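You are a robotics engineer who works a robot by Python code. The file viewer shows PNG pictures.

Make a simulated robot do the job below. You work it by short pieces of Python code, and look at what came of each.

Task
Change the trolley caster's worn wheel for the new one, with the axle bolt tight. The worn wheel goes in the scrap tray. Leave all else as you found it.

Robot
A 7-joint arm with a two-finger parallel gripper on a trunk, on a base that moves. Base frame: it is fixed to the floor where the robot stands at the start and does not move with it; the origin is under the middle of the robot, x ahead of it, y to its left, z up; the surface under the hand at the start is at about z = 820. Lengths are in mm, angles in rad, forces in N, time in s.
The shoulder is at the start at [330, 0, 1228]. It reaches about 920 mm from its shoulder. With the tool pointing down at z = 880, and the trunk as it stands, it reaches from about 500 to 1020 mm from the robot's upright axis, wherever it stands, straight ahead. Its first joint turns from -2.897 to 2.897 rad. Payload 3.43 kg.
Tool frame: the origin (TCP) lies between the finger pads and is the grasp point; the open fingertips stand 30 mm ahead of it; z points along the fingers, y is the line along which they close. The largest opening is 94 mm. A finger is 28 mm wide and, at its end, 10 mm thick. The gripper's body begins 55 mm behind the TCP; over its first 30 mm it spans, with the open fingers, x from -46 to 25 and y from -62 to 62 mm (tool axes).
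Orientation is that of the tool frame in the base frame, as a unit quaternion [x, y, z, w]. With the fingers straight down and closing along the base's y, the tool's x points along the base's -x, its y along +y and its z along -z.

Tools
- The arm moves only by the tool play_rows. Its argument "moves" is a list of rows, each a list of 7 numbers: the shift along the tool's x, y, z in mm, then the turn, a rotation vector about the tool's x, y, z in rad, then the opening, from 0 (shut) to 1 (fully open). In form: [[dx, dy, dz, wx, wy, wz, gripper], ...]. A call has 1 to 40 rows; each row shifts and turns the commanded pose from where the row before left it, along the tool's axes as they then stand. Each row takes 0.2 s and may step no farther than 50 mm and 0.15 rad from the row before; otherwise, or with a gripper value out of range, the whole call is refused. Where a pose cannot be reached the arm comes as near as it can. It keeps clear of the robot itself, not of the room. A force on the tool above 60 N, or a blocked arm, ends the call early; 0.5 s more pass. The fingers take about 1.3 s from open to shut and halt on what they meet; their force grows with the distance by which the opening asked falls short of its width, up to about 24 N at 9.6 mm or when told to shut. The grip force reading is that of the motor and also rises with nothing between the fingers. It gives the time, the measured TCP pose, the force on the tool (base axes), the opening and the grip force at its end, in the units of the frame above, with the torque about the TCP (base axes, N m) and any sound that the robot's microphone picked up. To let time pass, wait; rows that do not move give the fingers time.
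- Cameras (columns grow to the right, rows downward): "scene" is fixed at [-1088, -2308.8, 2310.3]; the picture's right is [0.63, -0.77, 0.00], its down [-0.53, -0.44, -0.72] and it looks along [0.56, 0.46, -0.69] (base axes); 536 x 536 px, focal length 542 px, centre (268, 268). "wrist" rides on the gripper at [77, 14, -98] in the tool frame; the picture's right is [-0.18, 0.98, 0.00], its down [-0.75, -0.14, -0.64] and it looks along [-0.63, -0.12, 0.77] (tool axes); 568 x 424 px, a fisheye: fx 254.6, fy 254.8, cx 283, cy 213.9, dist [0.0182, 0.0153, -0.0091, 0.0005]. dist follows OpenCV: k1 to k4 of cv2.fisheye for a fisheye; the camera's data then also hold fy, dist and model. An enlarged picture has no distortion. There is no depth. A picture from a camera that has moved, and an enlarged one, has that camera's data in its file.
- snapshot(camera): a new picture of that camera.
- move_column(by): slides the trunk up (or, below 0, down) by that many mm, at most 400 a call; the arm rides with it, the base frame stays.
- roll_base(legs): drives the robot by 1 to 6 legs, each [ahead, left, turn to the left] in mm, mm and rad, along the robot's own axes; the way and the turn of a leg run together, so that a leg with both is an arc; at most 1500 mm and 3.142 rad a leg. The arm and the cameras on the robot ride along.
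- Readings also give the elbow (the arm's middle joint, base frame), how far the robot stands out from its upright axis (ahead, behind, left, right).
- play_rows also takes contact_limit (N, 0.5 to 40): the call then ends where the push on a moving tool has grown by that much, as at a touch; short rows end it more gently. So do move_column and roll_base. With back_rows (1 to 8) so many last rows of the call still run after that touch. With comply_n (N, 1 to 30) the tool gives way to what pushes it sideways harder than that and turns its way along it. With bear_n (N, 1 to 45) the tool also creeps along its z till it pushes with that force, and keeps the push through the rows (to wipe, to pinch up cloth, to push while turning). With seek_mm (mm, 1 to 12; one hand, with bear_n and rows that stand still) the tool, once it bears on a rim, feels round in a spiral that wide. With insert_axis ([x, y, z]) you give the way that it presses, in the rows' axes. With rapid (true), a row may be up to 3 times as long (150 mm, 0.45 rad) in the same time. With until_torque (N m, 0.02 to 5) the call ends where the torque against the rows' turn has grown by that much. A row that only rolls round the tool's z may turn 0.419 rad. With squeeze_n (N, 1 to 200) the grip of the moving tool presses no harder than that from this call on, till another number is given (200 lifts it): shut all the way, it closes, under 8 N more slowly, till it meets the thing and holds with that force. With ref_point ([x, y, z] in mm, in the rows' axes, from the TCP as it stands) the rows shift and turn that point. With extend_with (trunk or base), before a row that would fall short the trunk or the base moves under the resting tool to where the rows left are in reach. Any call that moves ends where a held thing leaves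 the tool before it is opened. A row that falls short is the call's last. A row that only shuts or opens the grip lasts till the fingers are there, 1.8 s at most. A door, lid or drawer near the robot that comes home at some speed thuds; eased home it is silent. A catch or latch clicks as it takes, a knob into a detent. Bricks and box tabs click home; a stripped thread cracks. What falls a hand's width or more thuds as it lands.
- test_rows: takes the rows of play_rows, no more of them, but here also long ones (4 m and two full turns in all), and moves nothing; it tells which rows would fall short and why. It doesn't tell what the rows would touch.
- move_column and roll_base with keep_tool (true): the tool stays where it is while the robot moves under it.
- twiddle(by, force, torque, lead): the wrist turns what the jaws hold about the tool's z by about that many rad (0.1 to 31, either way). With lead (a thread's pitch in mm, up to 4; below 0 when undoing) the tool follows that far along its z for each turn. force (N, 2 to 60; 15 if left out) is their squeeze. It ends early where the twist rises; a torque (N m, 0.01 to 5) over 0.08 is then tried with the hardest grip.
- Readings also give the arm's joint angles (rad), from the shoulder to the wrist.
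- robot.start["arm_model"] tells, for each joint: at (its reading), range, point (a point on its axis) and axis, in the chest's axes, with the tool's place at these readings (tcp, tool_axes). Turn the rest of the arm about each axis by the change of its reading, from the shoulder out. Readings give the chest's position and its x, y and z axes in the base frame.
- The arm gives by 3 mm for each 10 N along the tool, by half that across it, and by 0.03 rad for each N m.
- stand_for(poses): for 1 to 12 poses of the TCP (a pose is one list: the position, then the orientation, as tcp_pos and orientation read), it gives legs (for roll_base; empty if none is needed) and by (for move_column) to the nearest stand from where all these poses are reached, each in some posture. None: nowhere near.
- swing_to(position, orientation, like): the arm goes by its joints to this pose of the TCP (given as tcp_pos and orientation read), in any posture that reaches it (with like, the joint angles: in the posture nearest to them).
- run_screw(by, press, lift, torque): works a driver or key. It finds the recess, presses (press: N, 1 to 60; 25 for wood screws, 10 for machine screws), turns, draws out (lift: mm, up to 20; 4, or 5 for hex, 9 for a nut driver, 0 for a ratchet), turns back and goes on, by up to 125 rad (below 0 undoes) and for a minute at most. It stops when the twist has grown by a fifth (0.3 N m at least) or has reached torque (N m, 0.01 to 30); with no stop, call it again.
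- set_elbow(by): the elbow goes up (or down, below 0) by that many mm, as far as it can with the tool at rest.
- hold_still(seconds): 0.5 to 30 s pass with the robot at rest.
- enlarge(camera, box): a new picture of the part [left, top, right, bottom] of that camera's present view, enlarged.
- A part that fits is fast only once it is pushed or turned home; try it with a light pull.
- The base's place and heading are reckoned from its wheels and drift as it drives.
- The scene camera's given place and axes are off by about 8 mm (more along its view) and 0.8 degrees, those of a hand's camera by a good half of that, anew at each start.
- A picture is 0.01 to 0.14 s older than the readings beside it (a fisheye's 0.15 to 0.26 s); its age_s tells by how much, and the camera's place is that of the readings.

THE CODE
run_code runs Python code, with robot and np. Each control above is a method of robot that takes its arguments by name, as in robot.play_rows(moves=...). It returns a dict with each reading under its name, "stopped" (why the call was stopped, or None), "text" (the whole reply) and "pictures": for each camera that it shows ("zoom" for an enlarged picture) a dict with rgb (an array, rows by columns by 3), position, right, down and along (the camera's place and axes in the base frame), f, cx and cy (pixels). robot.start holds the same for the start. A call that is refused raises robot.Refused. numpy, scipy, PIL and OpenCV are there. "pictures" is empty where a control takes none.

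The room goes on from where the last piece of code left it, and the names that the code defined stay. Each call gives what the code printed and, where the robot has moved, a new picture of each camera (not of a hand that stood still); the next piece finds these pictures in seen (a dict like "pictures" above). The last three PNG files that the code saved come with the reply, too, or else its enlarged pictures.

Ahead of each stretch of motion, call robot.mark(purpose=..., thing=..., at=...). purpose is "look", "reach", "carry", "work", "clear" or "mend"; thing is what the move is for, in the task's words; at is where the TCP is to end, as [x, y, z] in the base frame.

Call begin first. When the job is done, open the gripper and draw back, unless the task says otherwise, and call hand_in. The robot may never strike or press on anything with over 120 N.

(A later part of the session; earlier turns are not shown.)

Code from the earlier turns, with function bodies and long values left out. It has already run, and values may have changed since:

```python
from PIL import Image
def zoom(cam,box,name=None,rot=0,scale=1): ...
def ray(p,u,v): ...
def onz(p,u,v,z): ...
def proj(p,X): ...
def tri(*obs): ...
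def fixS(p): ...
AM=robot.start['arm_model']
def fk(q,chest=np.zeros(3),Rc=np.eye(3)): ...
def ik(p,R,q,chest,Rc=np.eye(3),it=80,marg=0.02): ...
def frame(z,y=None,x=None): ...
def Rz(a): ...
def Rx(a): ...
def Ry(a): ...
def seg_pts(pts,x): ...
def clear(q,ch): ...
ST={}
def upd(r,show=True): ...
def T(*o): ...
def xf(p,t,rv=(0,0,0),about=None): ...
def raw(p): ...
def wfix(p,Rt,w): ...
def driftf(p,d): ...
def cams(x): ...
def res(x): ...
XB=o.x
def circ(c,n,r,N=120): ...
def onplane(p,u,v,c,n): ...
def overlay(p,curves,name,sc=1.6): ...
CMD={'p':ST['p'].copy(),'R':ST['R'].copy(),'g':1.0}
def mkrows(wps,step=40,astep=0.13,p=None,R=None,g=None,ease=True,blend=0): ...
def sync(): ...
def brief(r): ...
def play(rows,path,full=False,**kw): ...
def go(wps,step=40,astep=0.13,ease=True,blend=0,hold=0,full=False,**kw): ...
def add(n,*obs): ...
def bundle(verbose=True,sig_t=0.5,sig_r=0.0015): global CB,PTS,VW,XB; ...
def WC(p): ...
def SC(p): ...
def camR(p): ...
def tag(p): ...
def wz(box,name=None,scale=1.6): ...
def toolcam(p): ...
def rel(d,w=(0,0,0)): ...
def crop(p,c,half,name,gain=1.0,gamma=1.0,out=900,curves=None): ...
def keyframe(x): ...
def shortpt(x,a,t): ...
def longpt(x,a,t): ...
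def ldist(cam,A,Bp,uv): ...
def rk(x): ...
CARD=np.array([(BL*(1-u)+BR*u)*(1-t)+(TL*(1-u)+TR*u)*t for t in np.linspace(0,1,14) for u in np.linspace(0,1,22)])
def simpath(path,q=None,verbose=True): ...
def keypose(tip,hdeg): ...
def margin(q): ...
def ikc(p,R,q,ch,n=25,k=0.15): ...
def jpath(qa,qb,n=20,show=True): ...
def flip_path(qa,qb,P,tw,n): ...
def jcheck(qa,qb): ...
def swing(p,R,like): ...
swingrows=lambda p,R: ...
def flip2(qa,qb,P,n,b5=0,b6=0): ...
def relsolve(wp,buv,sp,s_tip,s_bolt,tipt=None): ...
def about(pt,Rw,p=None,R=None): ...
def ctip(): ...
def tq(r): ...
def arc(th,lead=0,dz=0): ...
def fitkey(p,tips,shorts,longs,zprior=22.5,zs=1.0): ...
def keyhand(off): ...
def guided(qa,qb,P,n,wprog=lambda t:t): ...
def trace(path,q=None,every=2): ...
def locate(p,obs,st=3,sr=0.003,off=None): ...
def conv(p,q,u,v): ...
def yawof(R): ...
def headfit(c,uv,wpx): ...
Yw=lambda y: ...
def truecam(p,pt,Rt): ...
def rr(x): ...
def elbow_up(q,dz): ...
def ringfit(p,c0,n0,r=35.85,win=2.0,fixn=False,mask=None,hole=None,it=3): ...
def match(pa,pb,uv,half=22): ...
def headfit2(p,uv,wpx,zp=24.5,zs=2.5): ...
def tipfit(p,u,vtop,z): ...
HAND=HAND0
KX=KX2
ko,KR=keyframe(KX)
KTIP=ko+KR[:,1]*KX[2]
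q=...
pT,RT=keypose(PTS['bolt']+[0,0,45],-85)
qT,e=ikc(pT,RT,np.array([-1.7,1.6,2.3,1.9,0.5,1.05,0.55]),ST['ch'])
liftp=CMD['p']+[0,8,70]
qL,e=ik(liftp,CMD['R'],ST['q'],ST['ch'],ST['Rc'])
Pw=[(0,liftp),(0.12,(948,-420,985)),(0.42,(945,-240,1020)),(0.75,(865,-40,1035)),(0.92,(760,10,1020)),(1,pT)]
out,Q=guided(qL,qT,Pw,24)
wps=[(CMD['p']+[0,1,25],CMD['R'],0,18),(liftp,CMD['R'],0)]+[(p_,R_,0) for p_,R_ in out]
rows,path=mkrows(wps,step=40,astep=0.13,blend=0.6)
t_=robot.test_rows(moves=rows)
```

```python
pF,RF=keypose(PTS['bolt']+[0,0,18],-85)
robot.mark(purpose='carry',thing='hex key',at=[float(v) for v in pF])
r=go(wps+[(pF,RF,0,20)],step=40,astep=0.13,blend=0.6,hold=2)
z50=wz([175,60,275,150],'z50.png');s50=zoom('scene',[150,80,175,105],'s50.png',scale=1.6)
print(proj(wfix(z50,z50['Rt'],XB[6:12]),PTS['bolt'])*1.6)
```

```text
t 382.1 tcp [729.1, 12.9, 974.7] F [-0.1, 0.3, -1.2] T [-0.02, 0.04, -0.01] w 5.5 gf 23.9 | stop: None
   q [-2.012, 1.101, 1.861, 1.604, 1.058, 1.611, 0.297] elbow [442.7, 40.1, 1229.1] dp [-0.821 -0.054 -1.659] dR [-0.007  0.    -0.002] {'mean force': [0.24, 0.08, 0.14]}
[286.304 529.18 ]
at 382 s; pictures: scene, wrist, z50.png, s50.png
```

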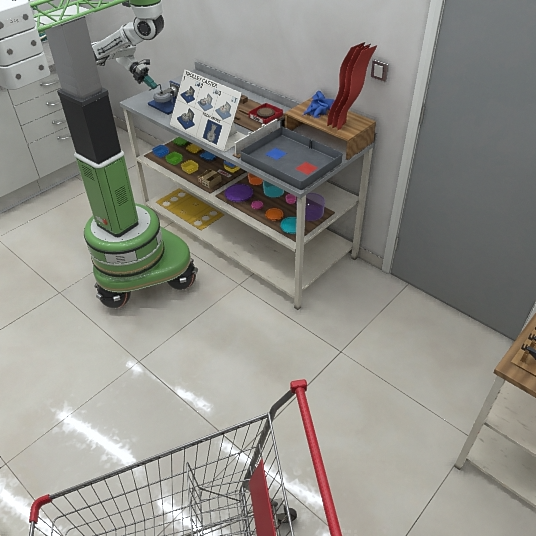

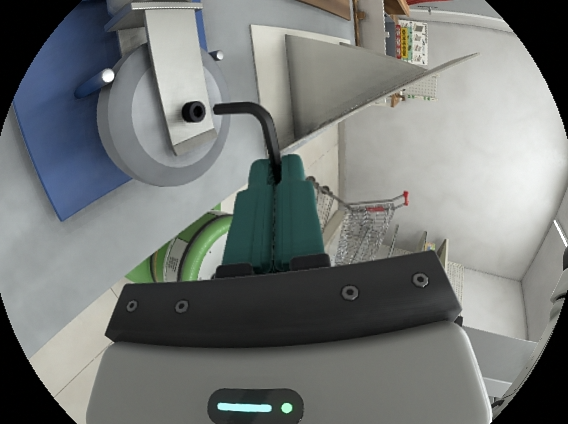

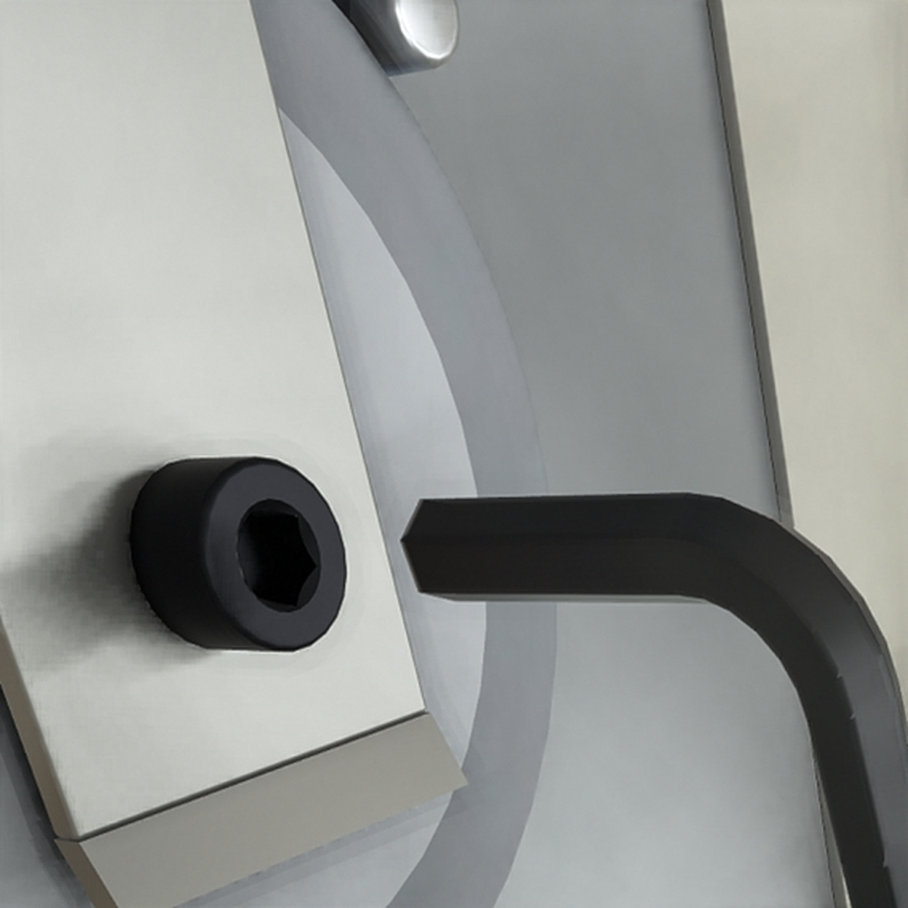

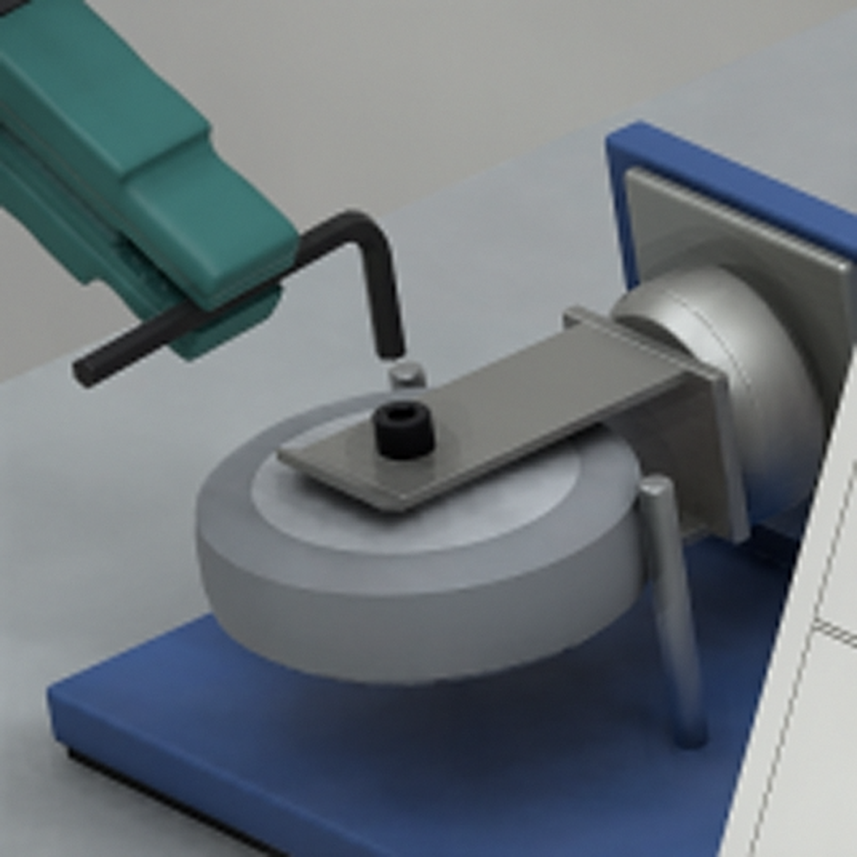

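```python
Bn,tip=relsolve(z50,np.array([278,555.]),s50,np.array([391,352.]),[402,415.])
tc=toolcam(z50)
for a in (0,60,120,180):print(a,proj(tc,shortpt(KX,a,KX[2]))*1.6)
z51=wz([180,92,230,132],'z51.png')
im=np.array(Image.open('z51.png')).astype(float)
im=np.clip((im/90)**0.8*255,0,255).astype(np.uint8);Image.fromarray(im).save('z51.png')
```

```text
bolt [775.547  -1.479 915.453] tip [775.476  -2.697 930.889] diff [  0.071   1.218 -15.436] res [ 0.518 -1.25  -2.881  1.28 ] scene tip px [381.362 341.619]
0 [424.723 496.71 ]
60 [404.083 538.217]
120 [422.152 590.101]
180 [459.403 599.584]
at 382 s; pictures: z51.png
```

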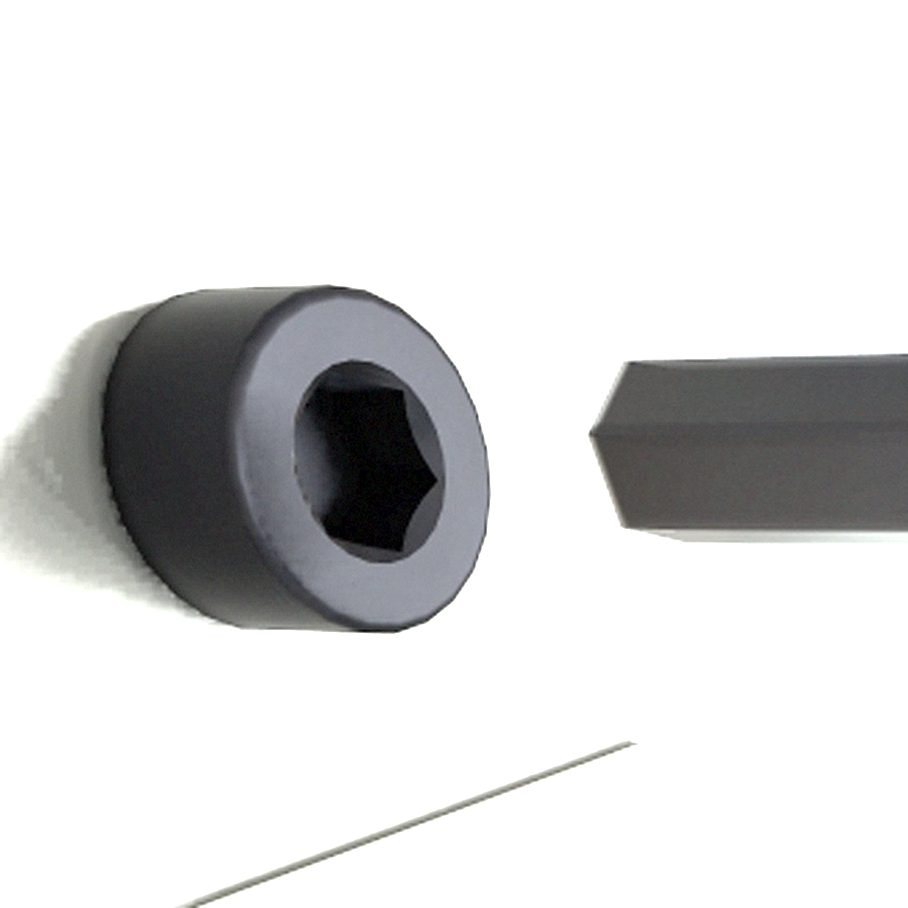

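```python
cw=wfix(z51,z51['Rt'],XB[6:12])
Bc=onz(cw,368/1.6,461/1.6,Bn[2]);print(Bc)
for uv in [(407,391),(440,482),(401,551),(331,538)]:
    X=onz(cw,uv[0]/1.6,uv[1]/1.6,Bn[2]-0.25)-Bc;print(uv,np.hypot(*X[:2]).round(2),np.degrees(np.arctan2(X[1],X[0]))%60)
tipw=z51['tcp']+z51['Rt']@KTIP
for a in (0,60,120):
    X=z51['tcp']+z51['Rt']@shortpt(KX,a,KX[2])-tipw;print('key',a,np.degrees(np.arctan2(X[1],X[0]))%60,X)
print('short arm dir',z51['Rt']@KR[:,1], ST['R']@KR[:,1])
crop_=Image.open('s50.png').crop((330,280,480,480)).resize((750,1000),Image.BICUBIC);crop_.save('s50c.png')
```

```text
[775.377  -1.309 915.453]
(407, 391) 3.76 0.5235889240493776
(440, 482) 3.87 3.9143388966991495
(401, 551) 3.66 6.464059018748685
(331, 538) 3.6 8.761897608123405
key 0 4.845853908895037 [ 3.452  0.293 -0.015]
key 60 4.846752245393702 [ 1.472  3.136 -0.025]
key 120 4.847111728856362 [-1.979  2.843 -0.01 ]
short arm dir [-0.004 -0.006 -1.   ] [-0.    -0.007 -1.   ]
at 382 s; pictures: s50c.png
```

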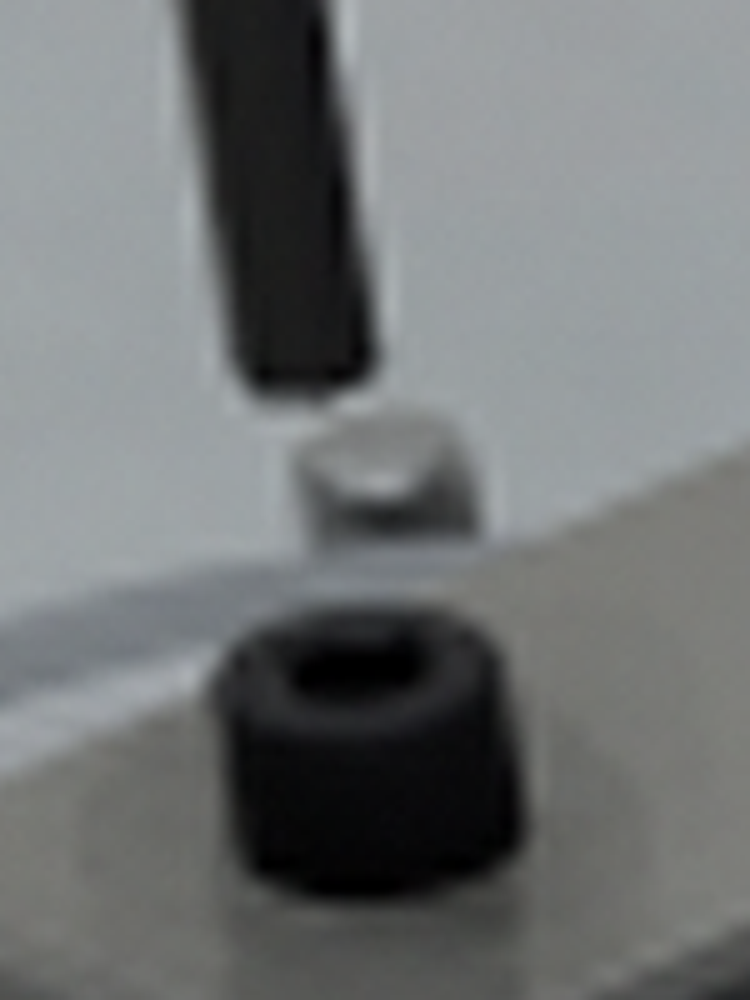

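```python
Bn,tip=relsolve(z51,np.array([368,461.]),s50,np.array([391.2,353.6]),[402,414.])
dd=Bn-tip
robot.mark(purpose='work',thing='axle bolt',at=[float(v) for v in CMD['p']+dd+[0,0,-4]])
r=go([(CMD['p']+dd+[0,0,3.0],None,0)],step=4,ease=False,hold=3,contact_limit=4)
z52=wz([190,90,240,130],'z52.png');s52=zoom('scene',[150,80,175,105],'s52.png',scale=1.6)
im=np.array(Image.open('z52.png')).astype(float)
im=np.clip((im/110)**0.8*255,0,255).astype(np.uint8);Image.fromarray(im).save('z52.png')
Image.open('s52.png').crop((330,300,480,480)).resize((750,900),Image.BICUBIC).save('s52.png')
```

```text
bolt [775.506  -1.077 915.807] tip [775.476  -2.697 930.889] diff [  0.03    1.62  -15.082] res [ 0.383 -0.926 -3.835  1.699] scene tip px [381.362 341.619]
t 383.7 tcp [731.3, 14.1, 962.6] F [-1.7, 0.5, -0.2] T [-0.01, -0.01, 0.0] w 5.5 gf 23.9 | stop: None
   q [-1.998, 1.086, 1.868, 1.567, 1.07, 1.609, 0.319] elbow [447.4, 39.7, 1221.9] dp [ 1.349 -0.474 -1.677] dR [-0.007  0.    -0.002] {'mean force': [0.31, 0.23, -0.31]}
at 384 s; pictures: scene, wrist, z52.png, s52.png
```

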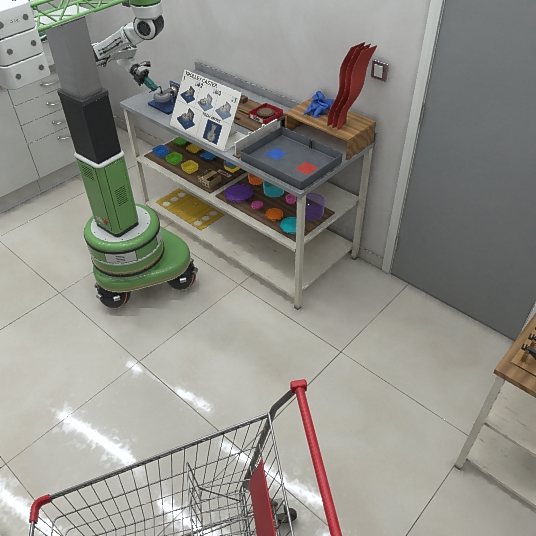

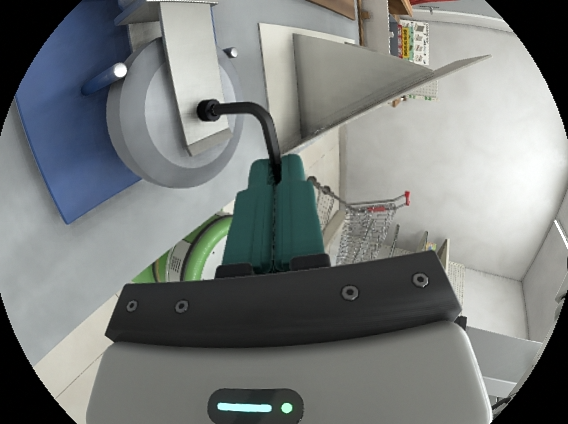

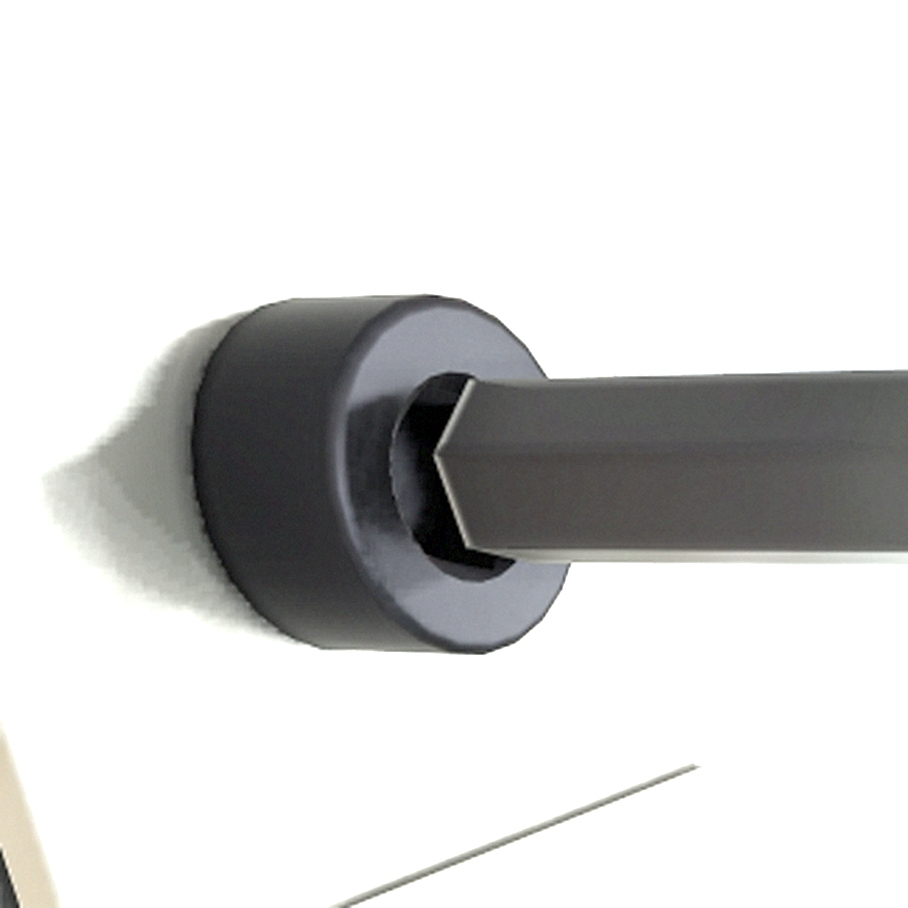

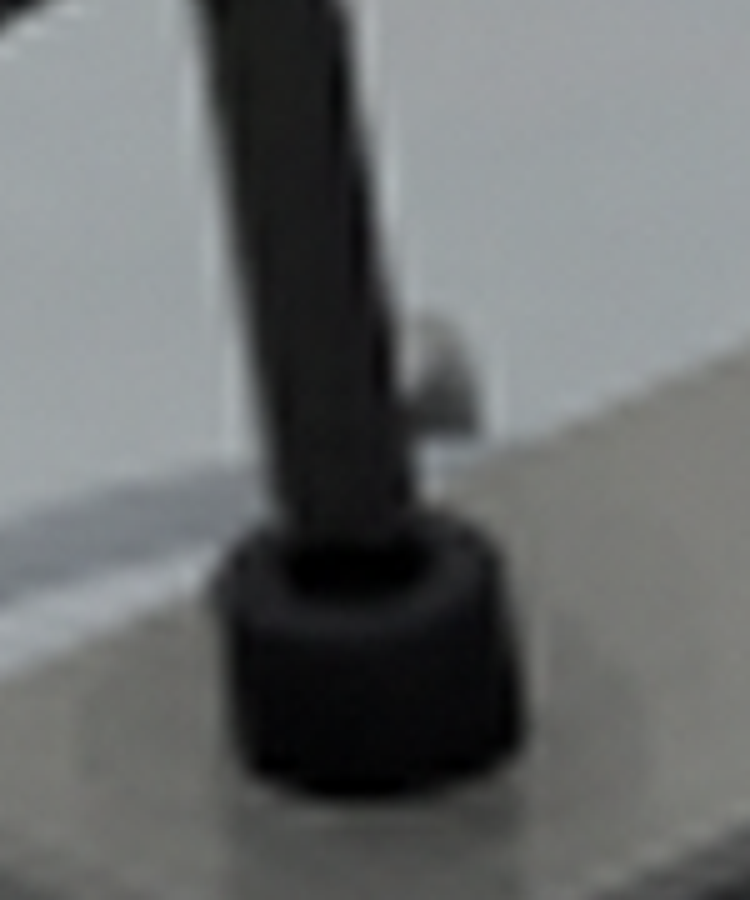

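```python
pb=CMD['p'].copy()
r=go([(pb+[-0.2,0,-1.2],None,0),(pb+[-0.2,0,-8.4],None,0)],step=1.2,ease=False,hold=2,contact_limit=4)
print(pb,ST['p'],CMD['p']);tq(r)
def look(name):
    z=wz([190,90,240,130],name+'w.png');s_=zoom('scene',[150,80,175,105],name+'s.png',scale=1.6)
    im=np.array(Image.open(name+'w.png')).astype(float)
    Image.fromarray(np.clip((im/110)**0.8*255,0,255).astype(np.uint8)).save(name+'w.png');return z,s_
z53,s53=look('k53')
```

```text
t 385.5 tcp [731.0, 13.9, 959.5] F [0.2, -0.4, -0.8] T [0.0, 0.02, -0.03] w 5.5 gf 24.1 | stop: stopped in row 7: the force on the tool changed by as much as was asked; the commanded pose now lies on the row's line, as far along as the tool got
   q [-1.995, 1.082, 1.869, 1.559, 1.073, 1.607, 0.326] elbow [449.9, 40.0, 1222.0] dp [ 1.249 -0.674  3.623] dR [-0.007  0.    -0.002] {}
[729.951  14.574 964.277] [731.   13.9 959.5] [731.   13.9 959.5]
   about tip [ 0.   -0.01 -0.01] F tool [ 0.2 -0.5  0.8] heading -85.1 tip [777.5  -3.7 914.9]
at 386 s; pictures: scene, wrist, k53s.png, k53w.png
```

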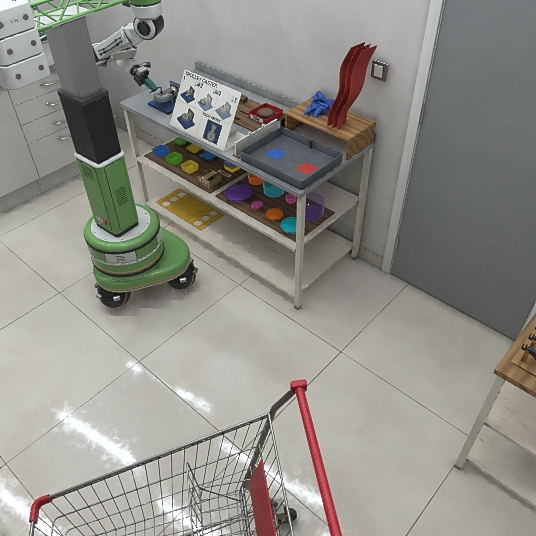

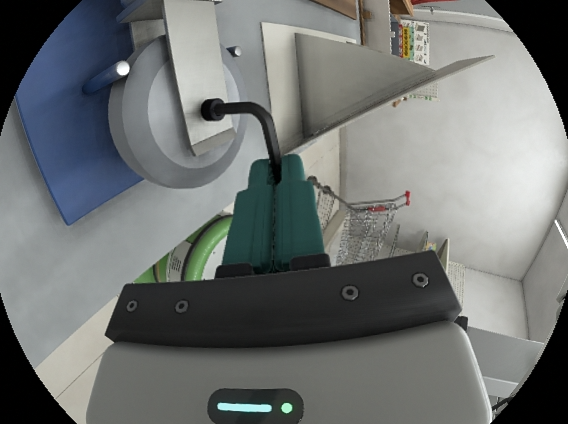

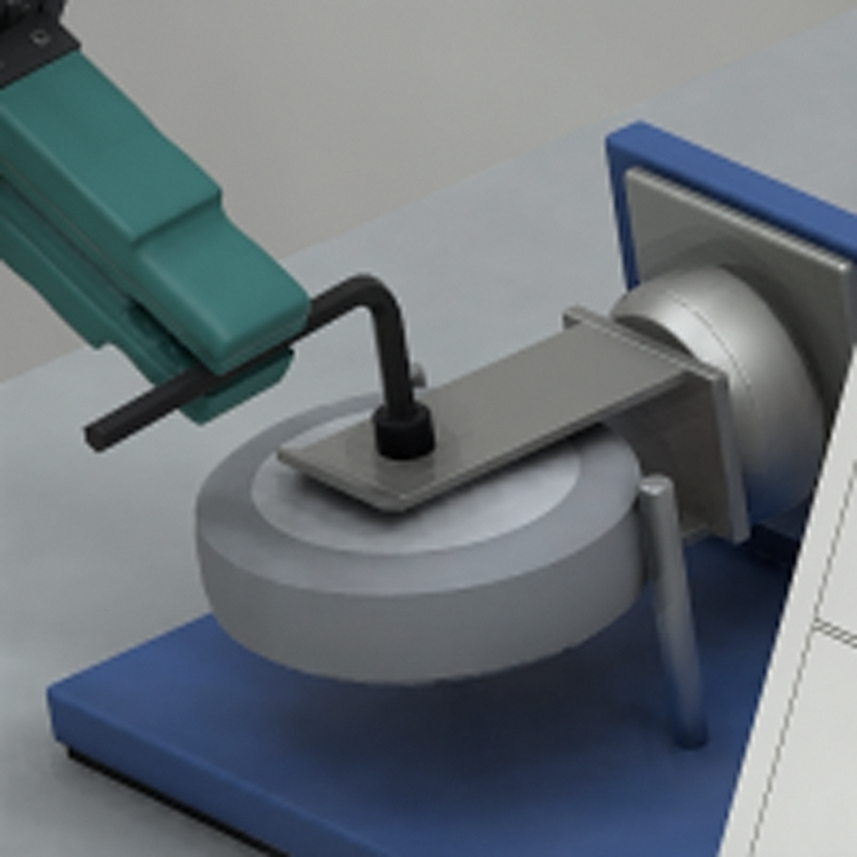

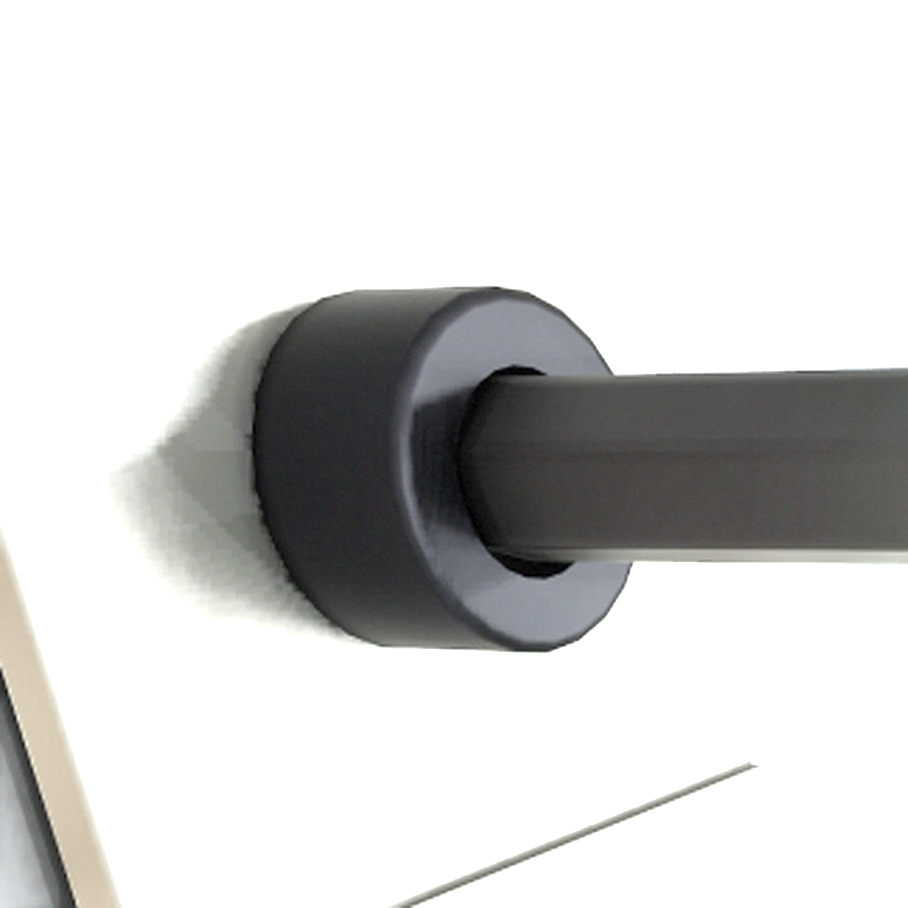

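```python
pb2=CMD['p'].copy()
r=go([(pb2+[0,0,-2.4],None,0)],step=0.8,ease=False,hold=3,contact_limit=8)
tq(r)
z54,s54=look('k54')
```

```text
t 386.9 tcp [730.4, 15.2, 957.5] F [0.9, -0.6, -0.6] T [-0.04, -0.05, -0.02] w 5.5 gf 23.7 | stop: None
   q [-1.993, 1.079, 1.871, 1.55, 1.077, 1.607, 0.333] elbow [450.4, 39.9, 1219.7] dp [-0.6  1.3  0.4] dR [0. 0. 0.] {'mean force': [0.84, -0.91, 0.08]}
   about tip [ 0.   -0.01  0.01] F tool [0.8 0.6 0.8] heading -85.1 tip [776.9  -2.4 912.9]
at 387 s; pictures: scene, wrist, k54s.png, k54w.png
```

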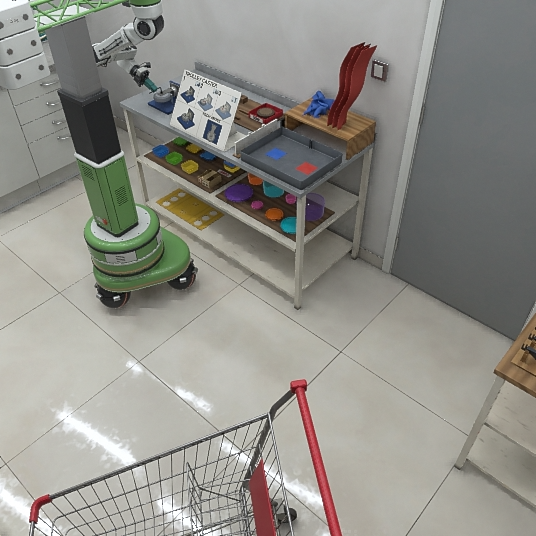

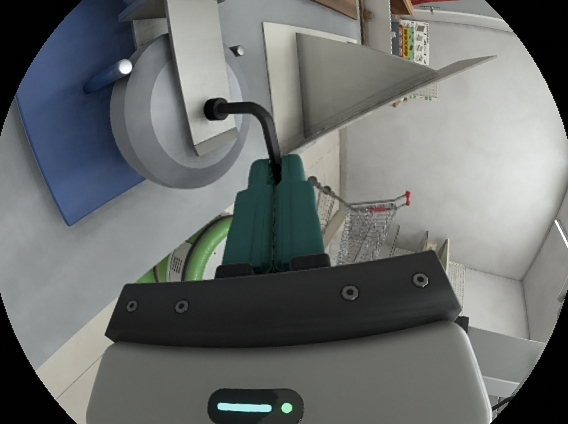

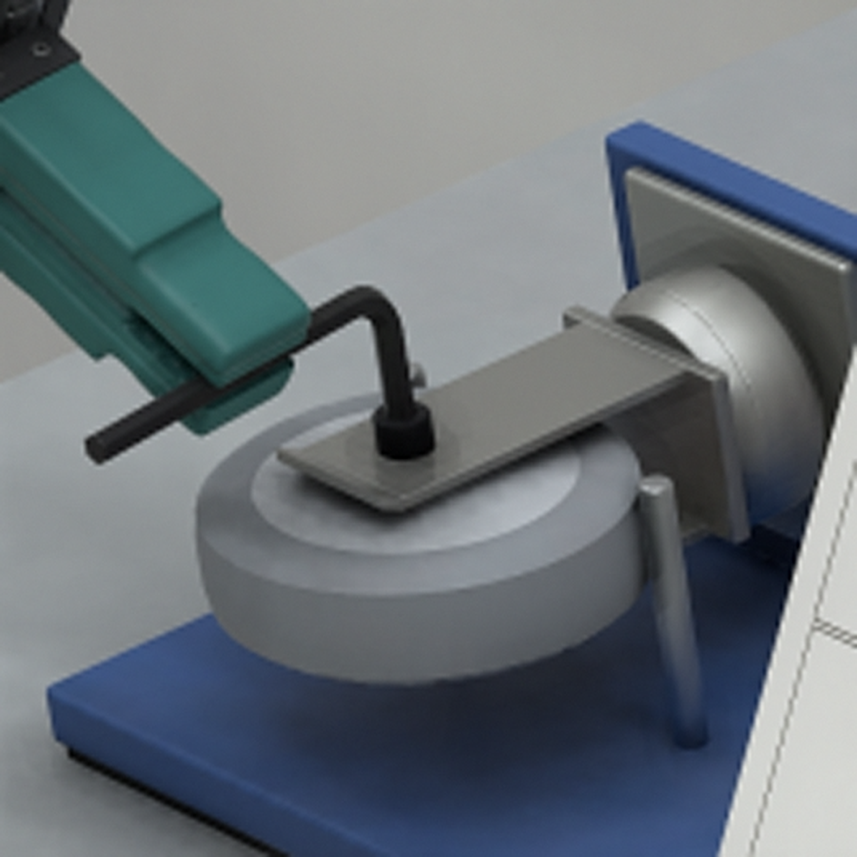

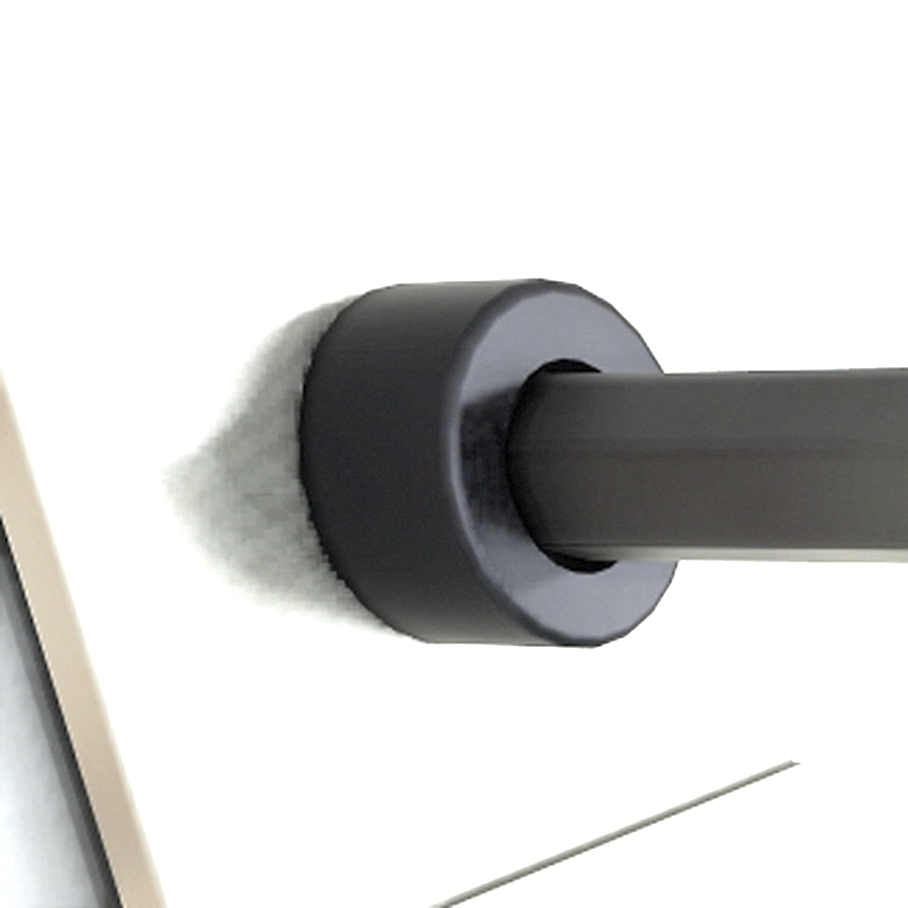

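```python
R_in=CMD['R'].copy();P_in=CMD['p']+[0.3,-0.3,0];AXP=P_in+R_in@KTIP
robot.mark(purpose='work',thing='axle bolt',at=[float(v) for v in arc(-0.7)[0]])
TH=[0.0];LEAD=[0.0];LOG=[]
def turn(th,lead,dz=-1.0,lim=20,da=0.03):
    n=max(1,int(np.ceil(abs(th-TH[0])/da-1e-6)))
    w=[(*arc(t,l,dz),0) for t,l in zip(np.linspace(TH[0],th,n+1)[1:],np.linspace(LEAD[0],lead,n+1)[1:])]
    r=go(w,step=50,astep=da*1.01,ease=False,hold=2,contact_limit=lim);TH[0]=th;LEAD[0]=lead
    M=tq(r);LOG.append((th,lead,M));return r
r=turn(-0.27,-1.2)
z55,s55=look('k55')
```

```text
t 389.3 tcp [735.8, 26.2, 956.0] F [-3.4, -8.2, 1.7] T [-0.15, 0.02, 0.1] w 5.5 gf 24.3 | stop: None
   q [-1.815, 1.105, 1.859, 1.422, 1.098, 1.756, 0.492] elbow [503.8, 58.8, 1230.2] dp [-2.11  -0.345 -0.1  ] dR [0.004 0.005 0.004] {'mean force': [-3.2, -7.03, 2.05]}
   about tip [ 0.23 -0.04  0.47] F tool [-1.9  5.6  5.4] heading -100.3 tip [775.8  -2.9 911.1]
at 389 s; pictures: scene, wrist, k55s.png, k55w.png
```

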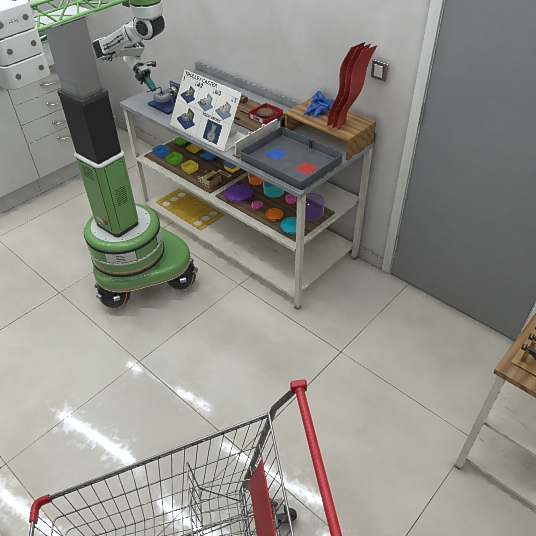

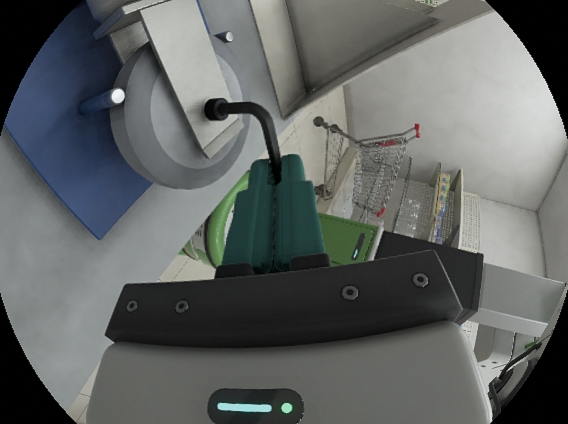

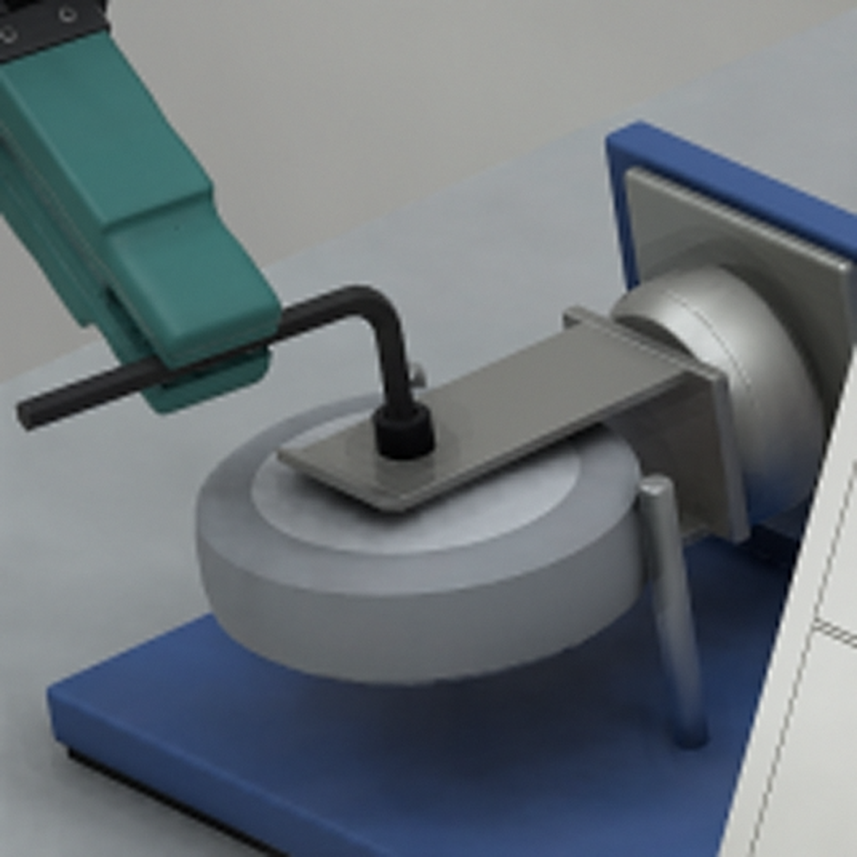

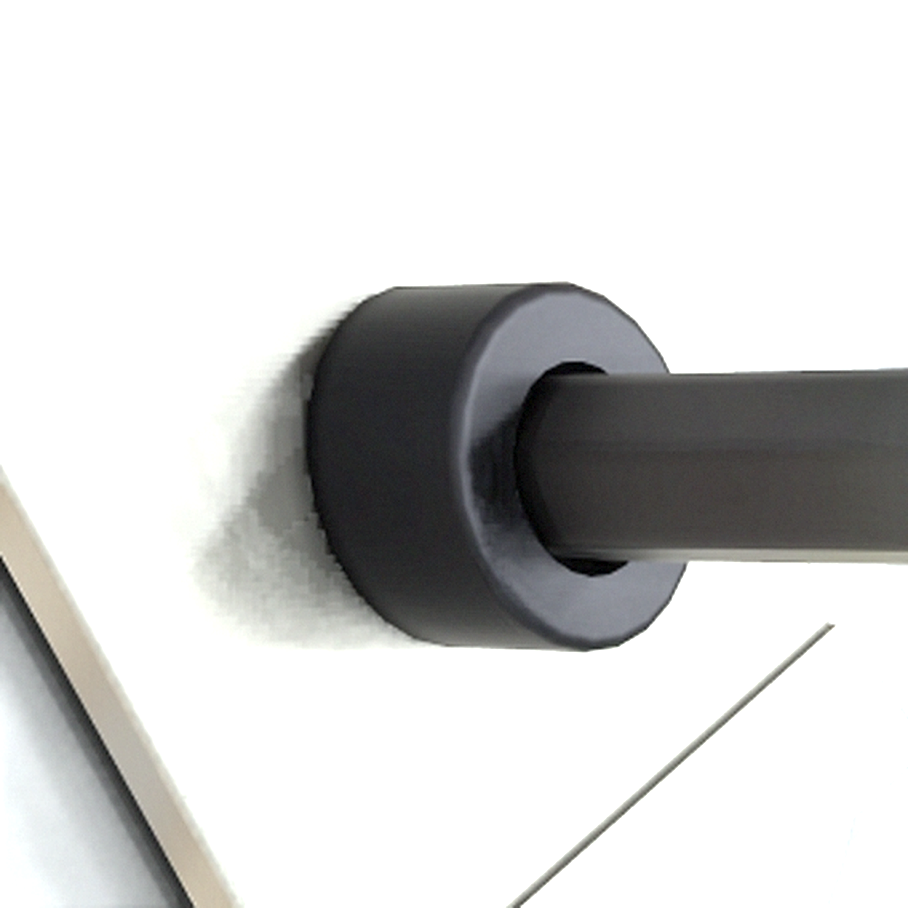

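```python
r=turn(-0.48,-2.4)
z56,s56=look('k56')
```

```text
t 391.3 tcp [743.3, 32.8, 956.4] F [-5.1, -12.7, 2.4] T [-0.21, 0.29, 0.2] w 5.5 gf 24.5 | stop: None
   q [-1.648, 1.187, 1.958, 1.326, 1.044, 1.778, 0.665] elbow [560.4, 74.4, 1253.3] dp [-2.324 -2.497  0.3  ] dR [-0.004  0.009  0.003] {'mean force': [-5.79, -11.72, 2.66]}
   about tip [0.41 0.12 0.8 ] F tool [-0.9  8.8 10. ] heading -112.4 tip [776.2  -4.4 911.7]
at 391 s; pictures: scene, wrist, k56s.png, k56w.png
```

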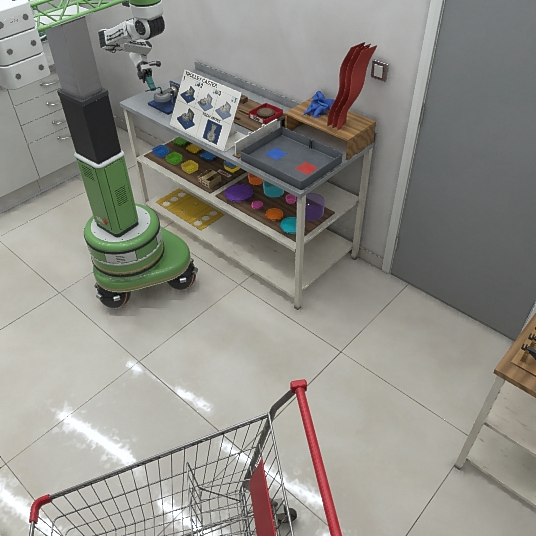

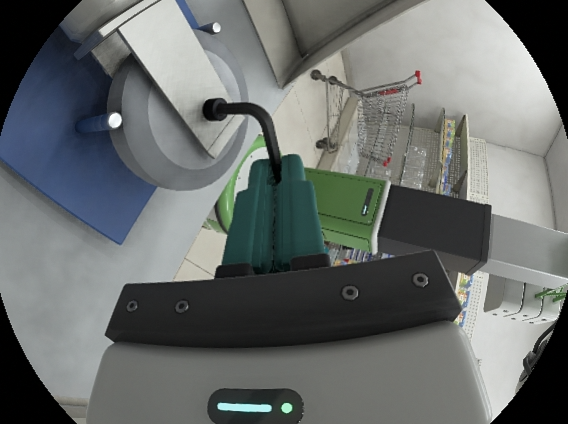

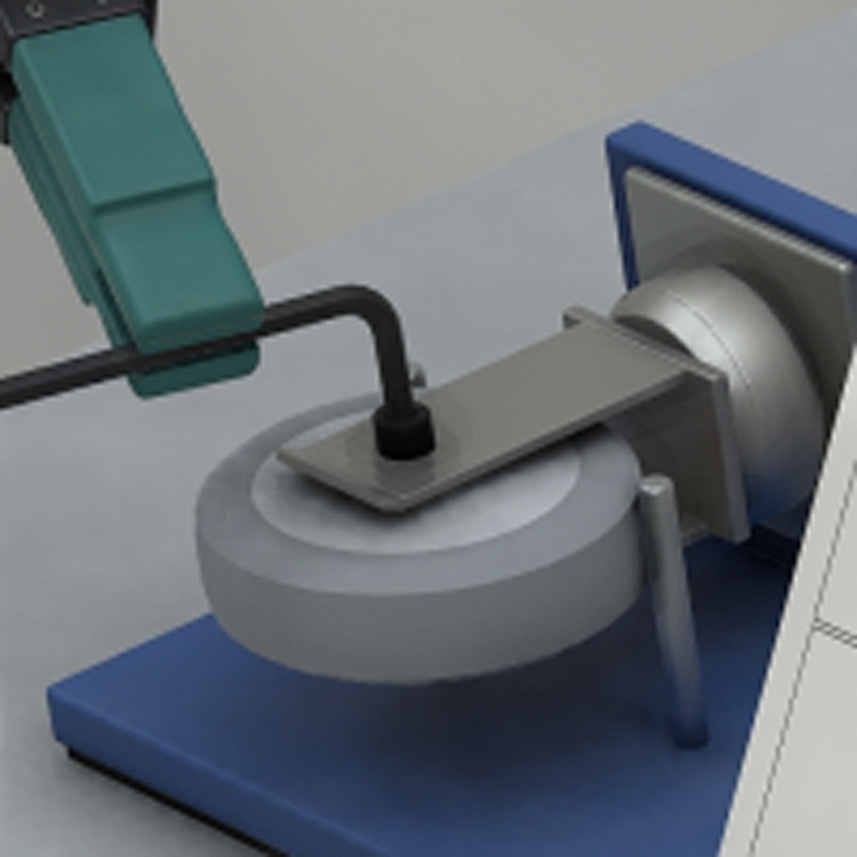

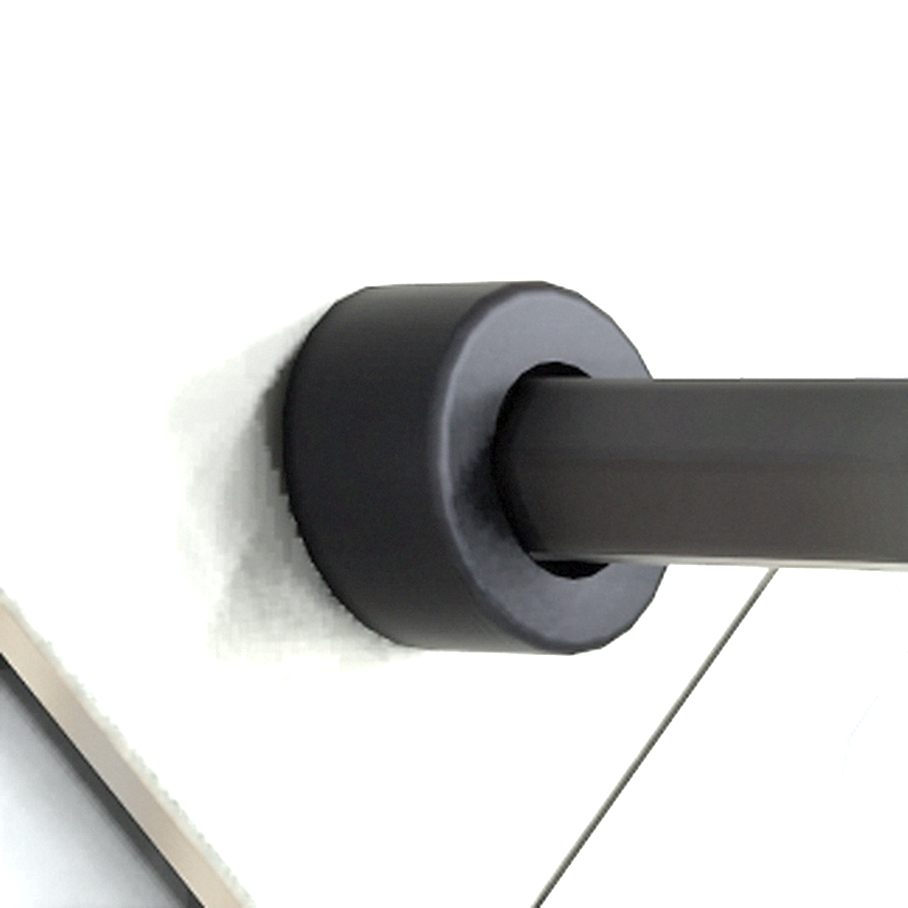

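```python
r=turn(-0.60,-4.2,dz=-1.2)
z57=wz([185,75,305,195],'k57w.png');s57=zoom('scene',[150,80,175,105],'k57s.png',scale=1.6)
def gripM(r):
    F=ST['R'].T@np.array(r.get('mean force',r['ft_force']));Tt=ST['R'].T@np.array(r['ft_torque']);print('tool F',F.round(1),'couple at pads',(Tt-np.cross(np.array([0,1,24])/1000,F)).round(2))
gripM(r)
```

```text
t 392.7 tcp [748.2, 36.1, 955.3] F [-9.1, -14.1, 4.2] T [-0.18, 0.34, 0.23] w 5.6 gf 24.4 | stop: None
   q [-1.562, 1.22, 2.009, 1.283, 1.035, 1.796, 0.757] elbow [588.1, 72.0, 1265.6] dp [-3.254 -4.331 -0.6  ] dR [-0.008  0.01   0.003] {'mean force': [-8.23, -14.47, 3.84]}
   about tip [0.62 0.08 0.97] F tool [-0.2 11.6 12.5] heading -119.3 tip [776.3  -5.  910.8]
tool F [-0.2 11.6 12.5] couple at pads [-0.06  0.1  -0.29]
at 393 s; pictures: scene, wrist, k57w.png, k57s.png
```

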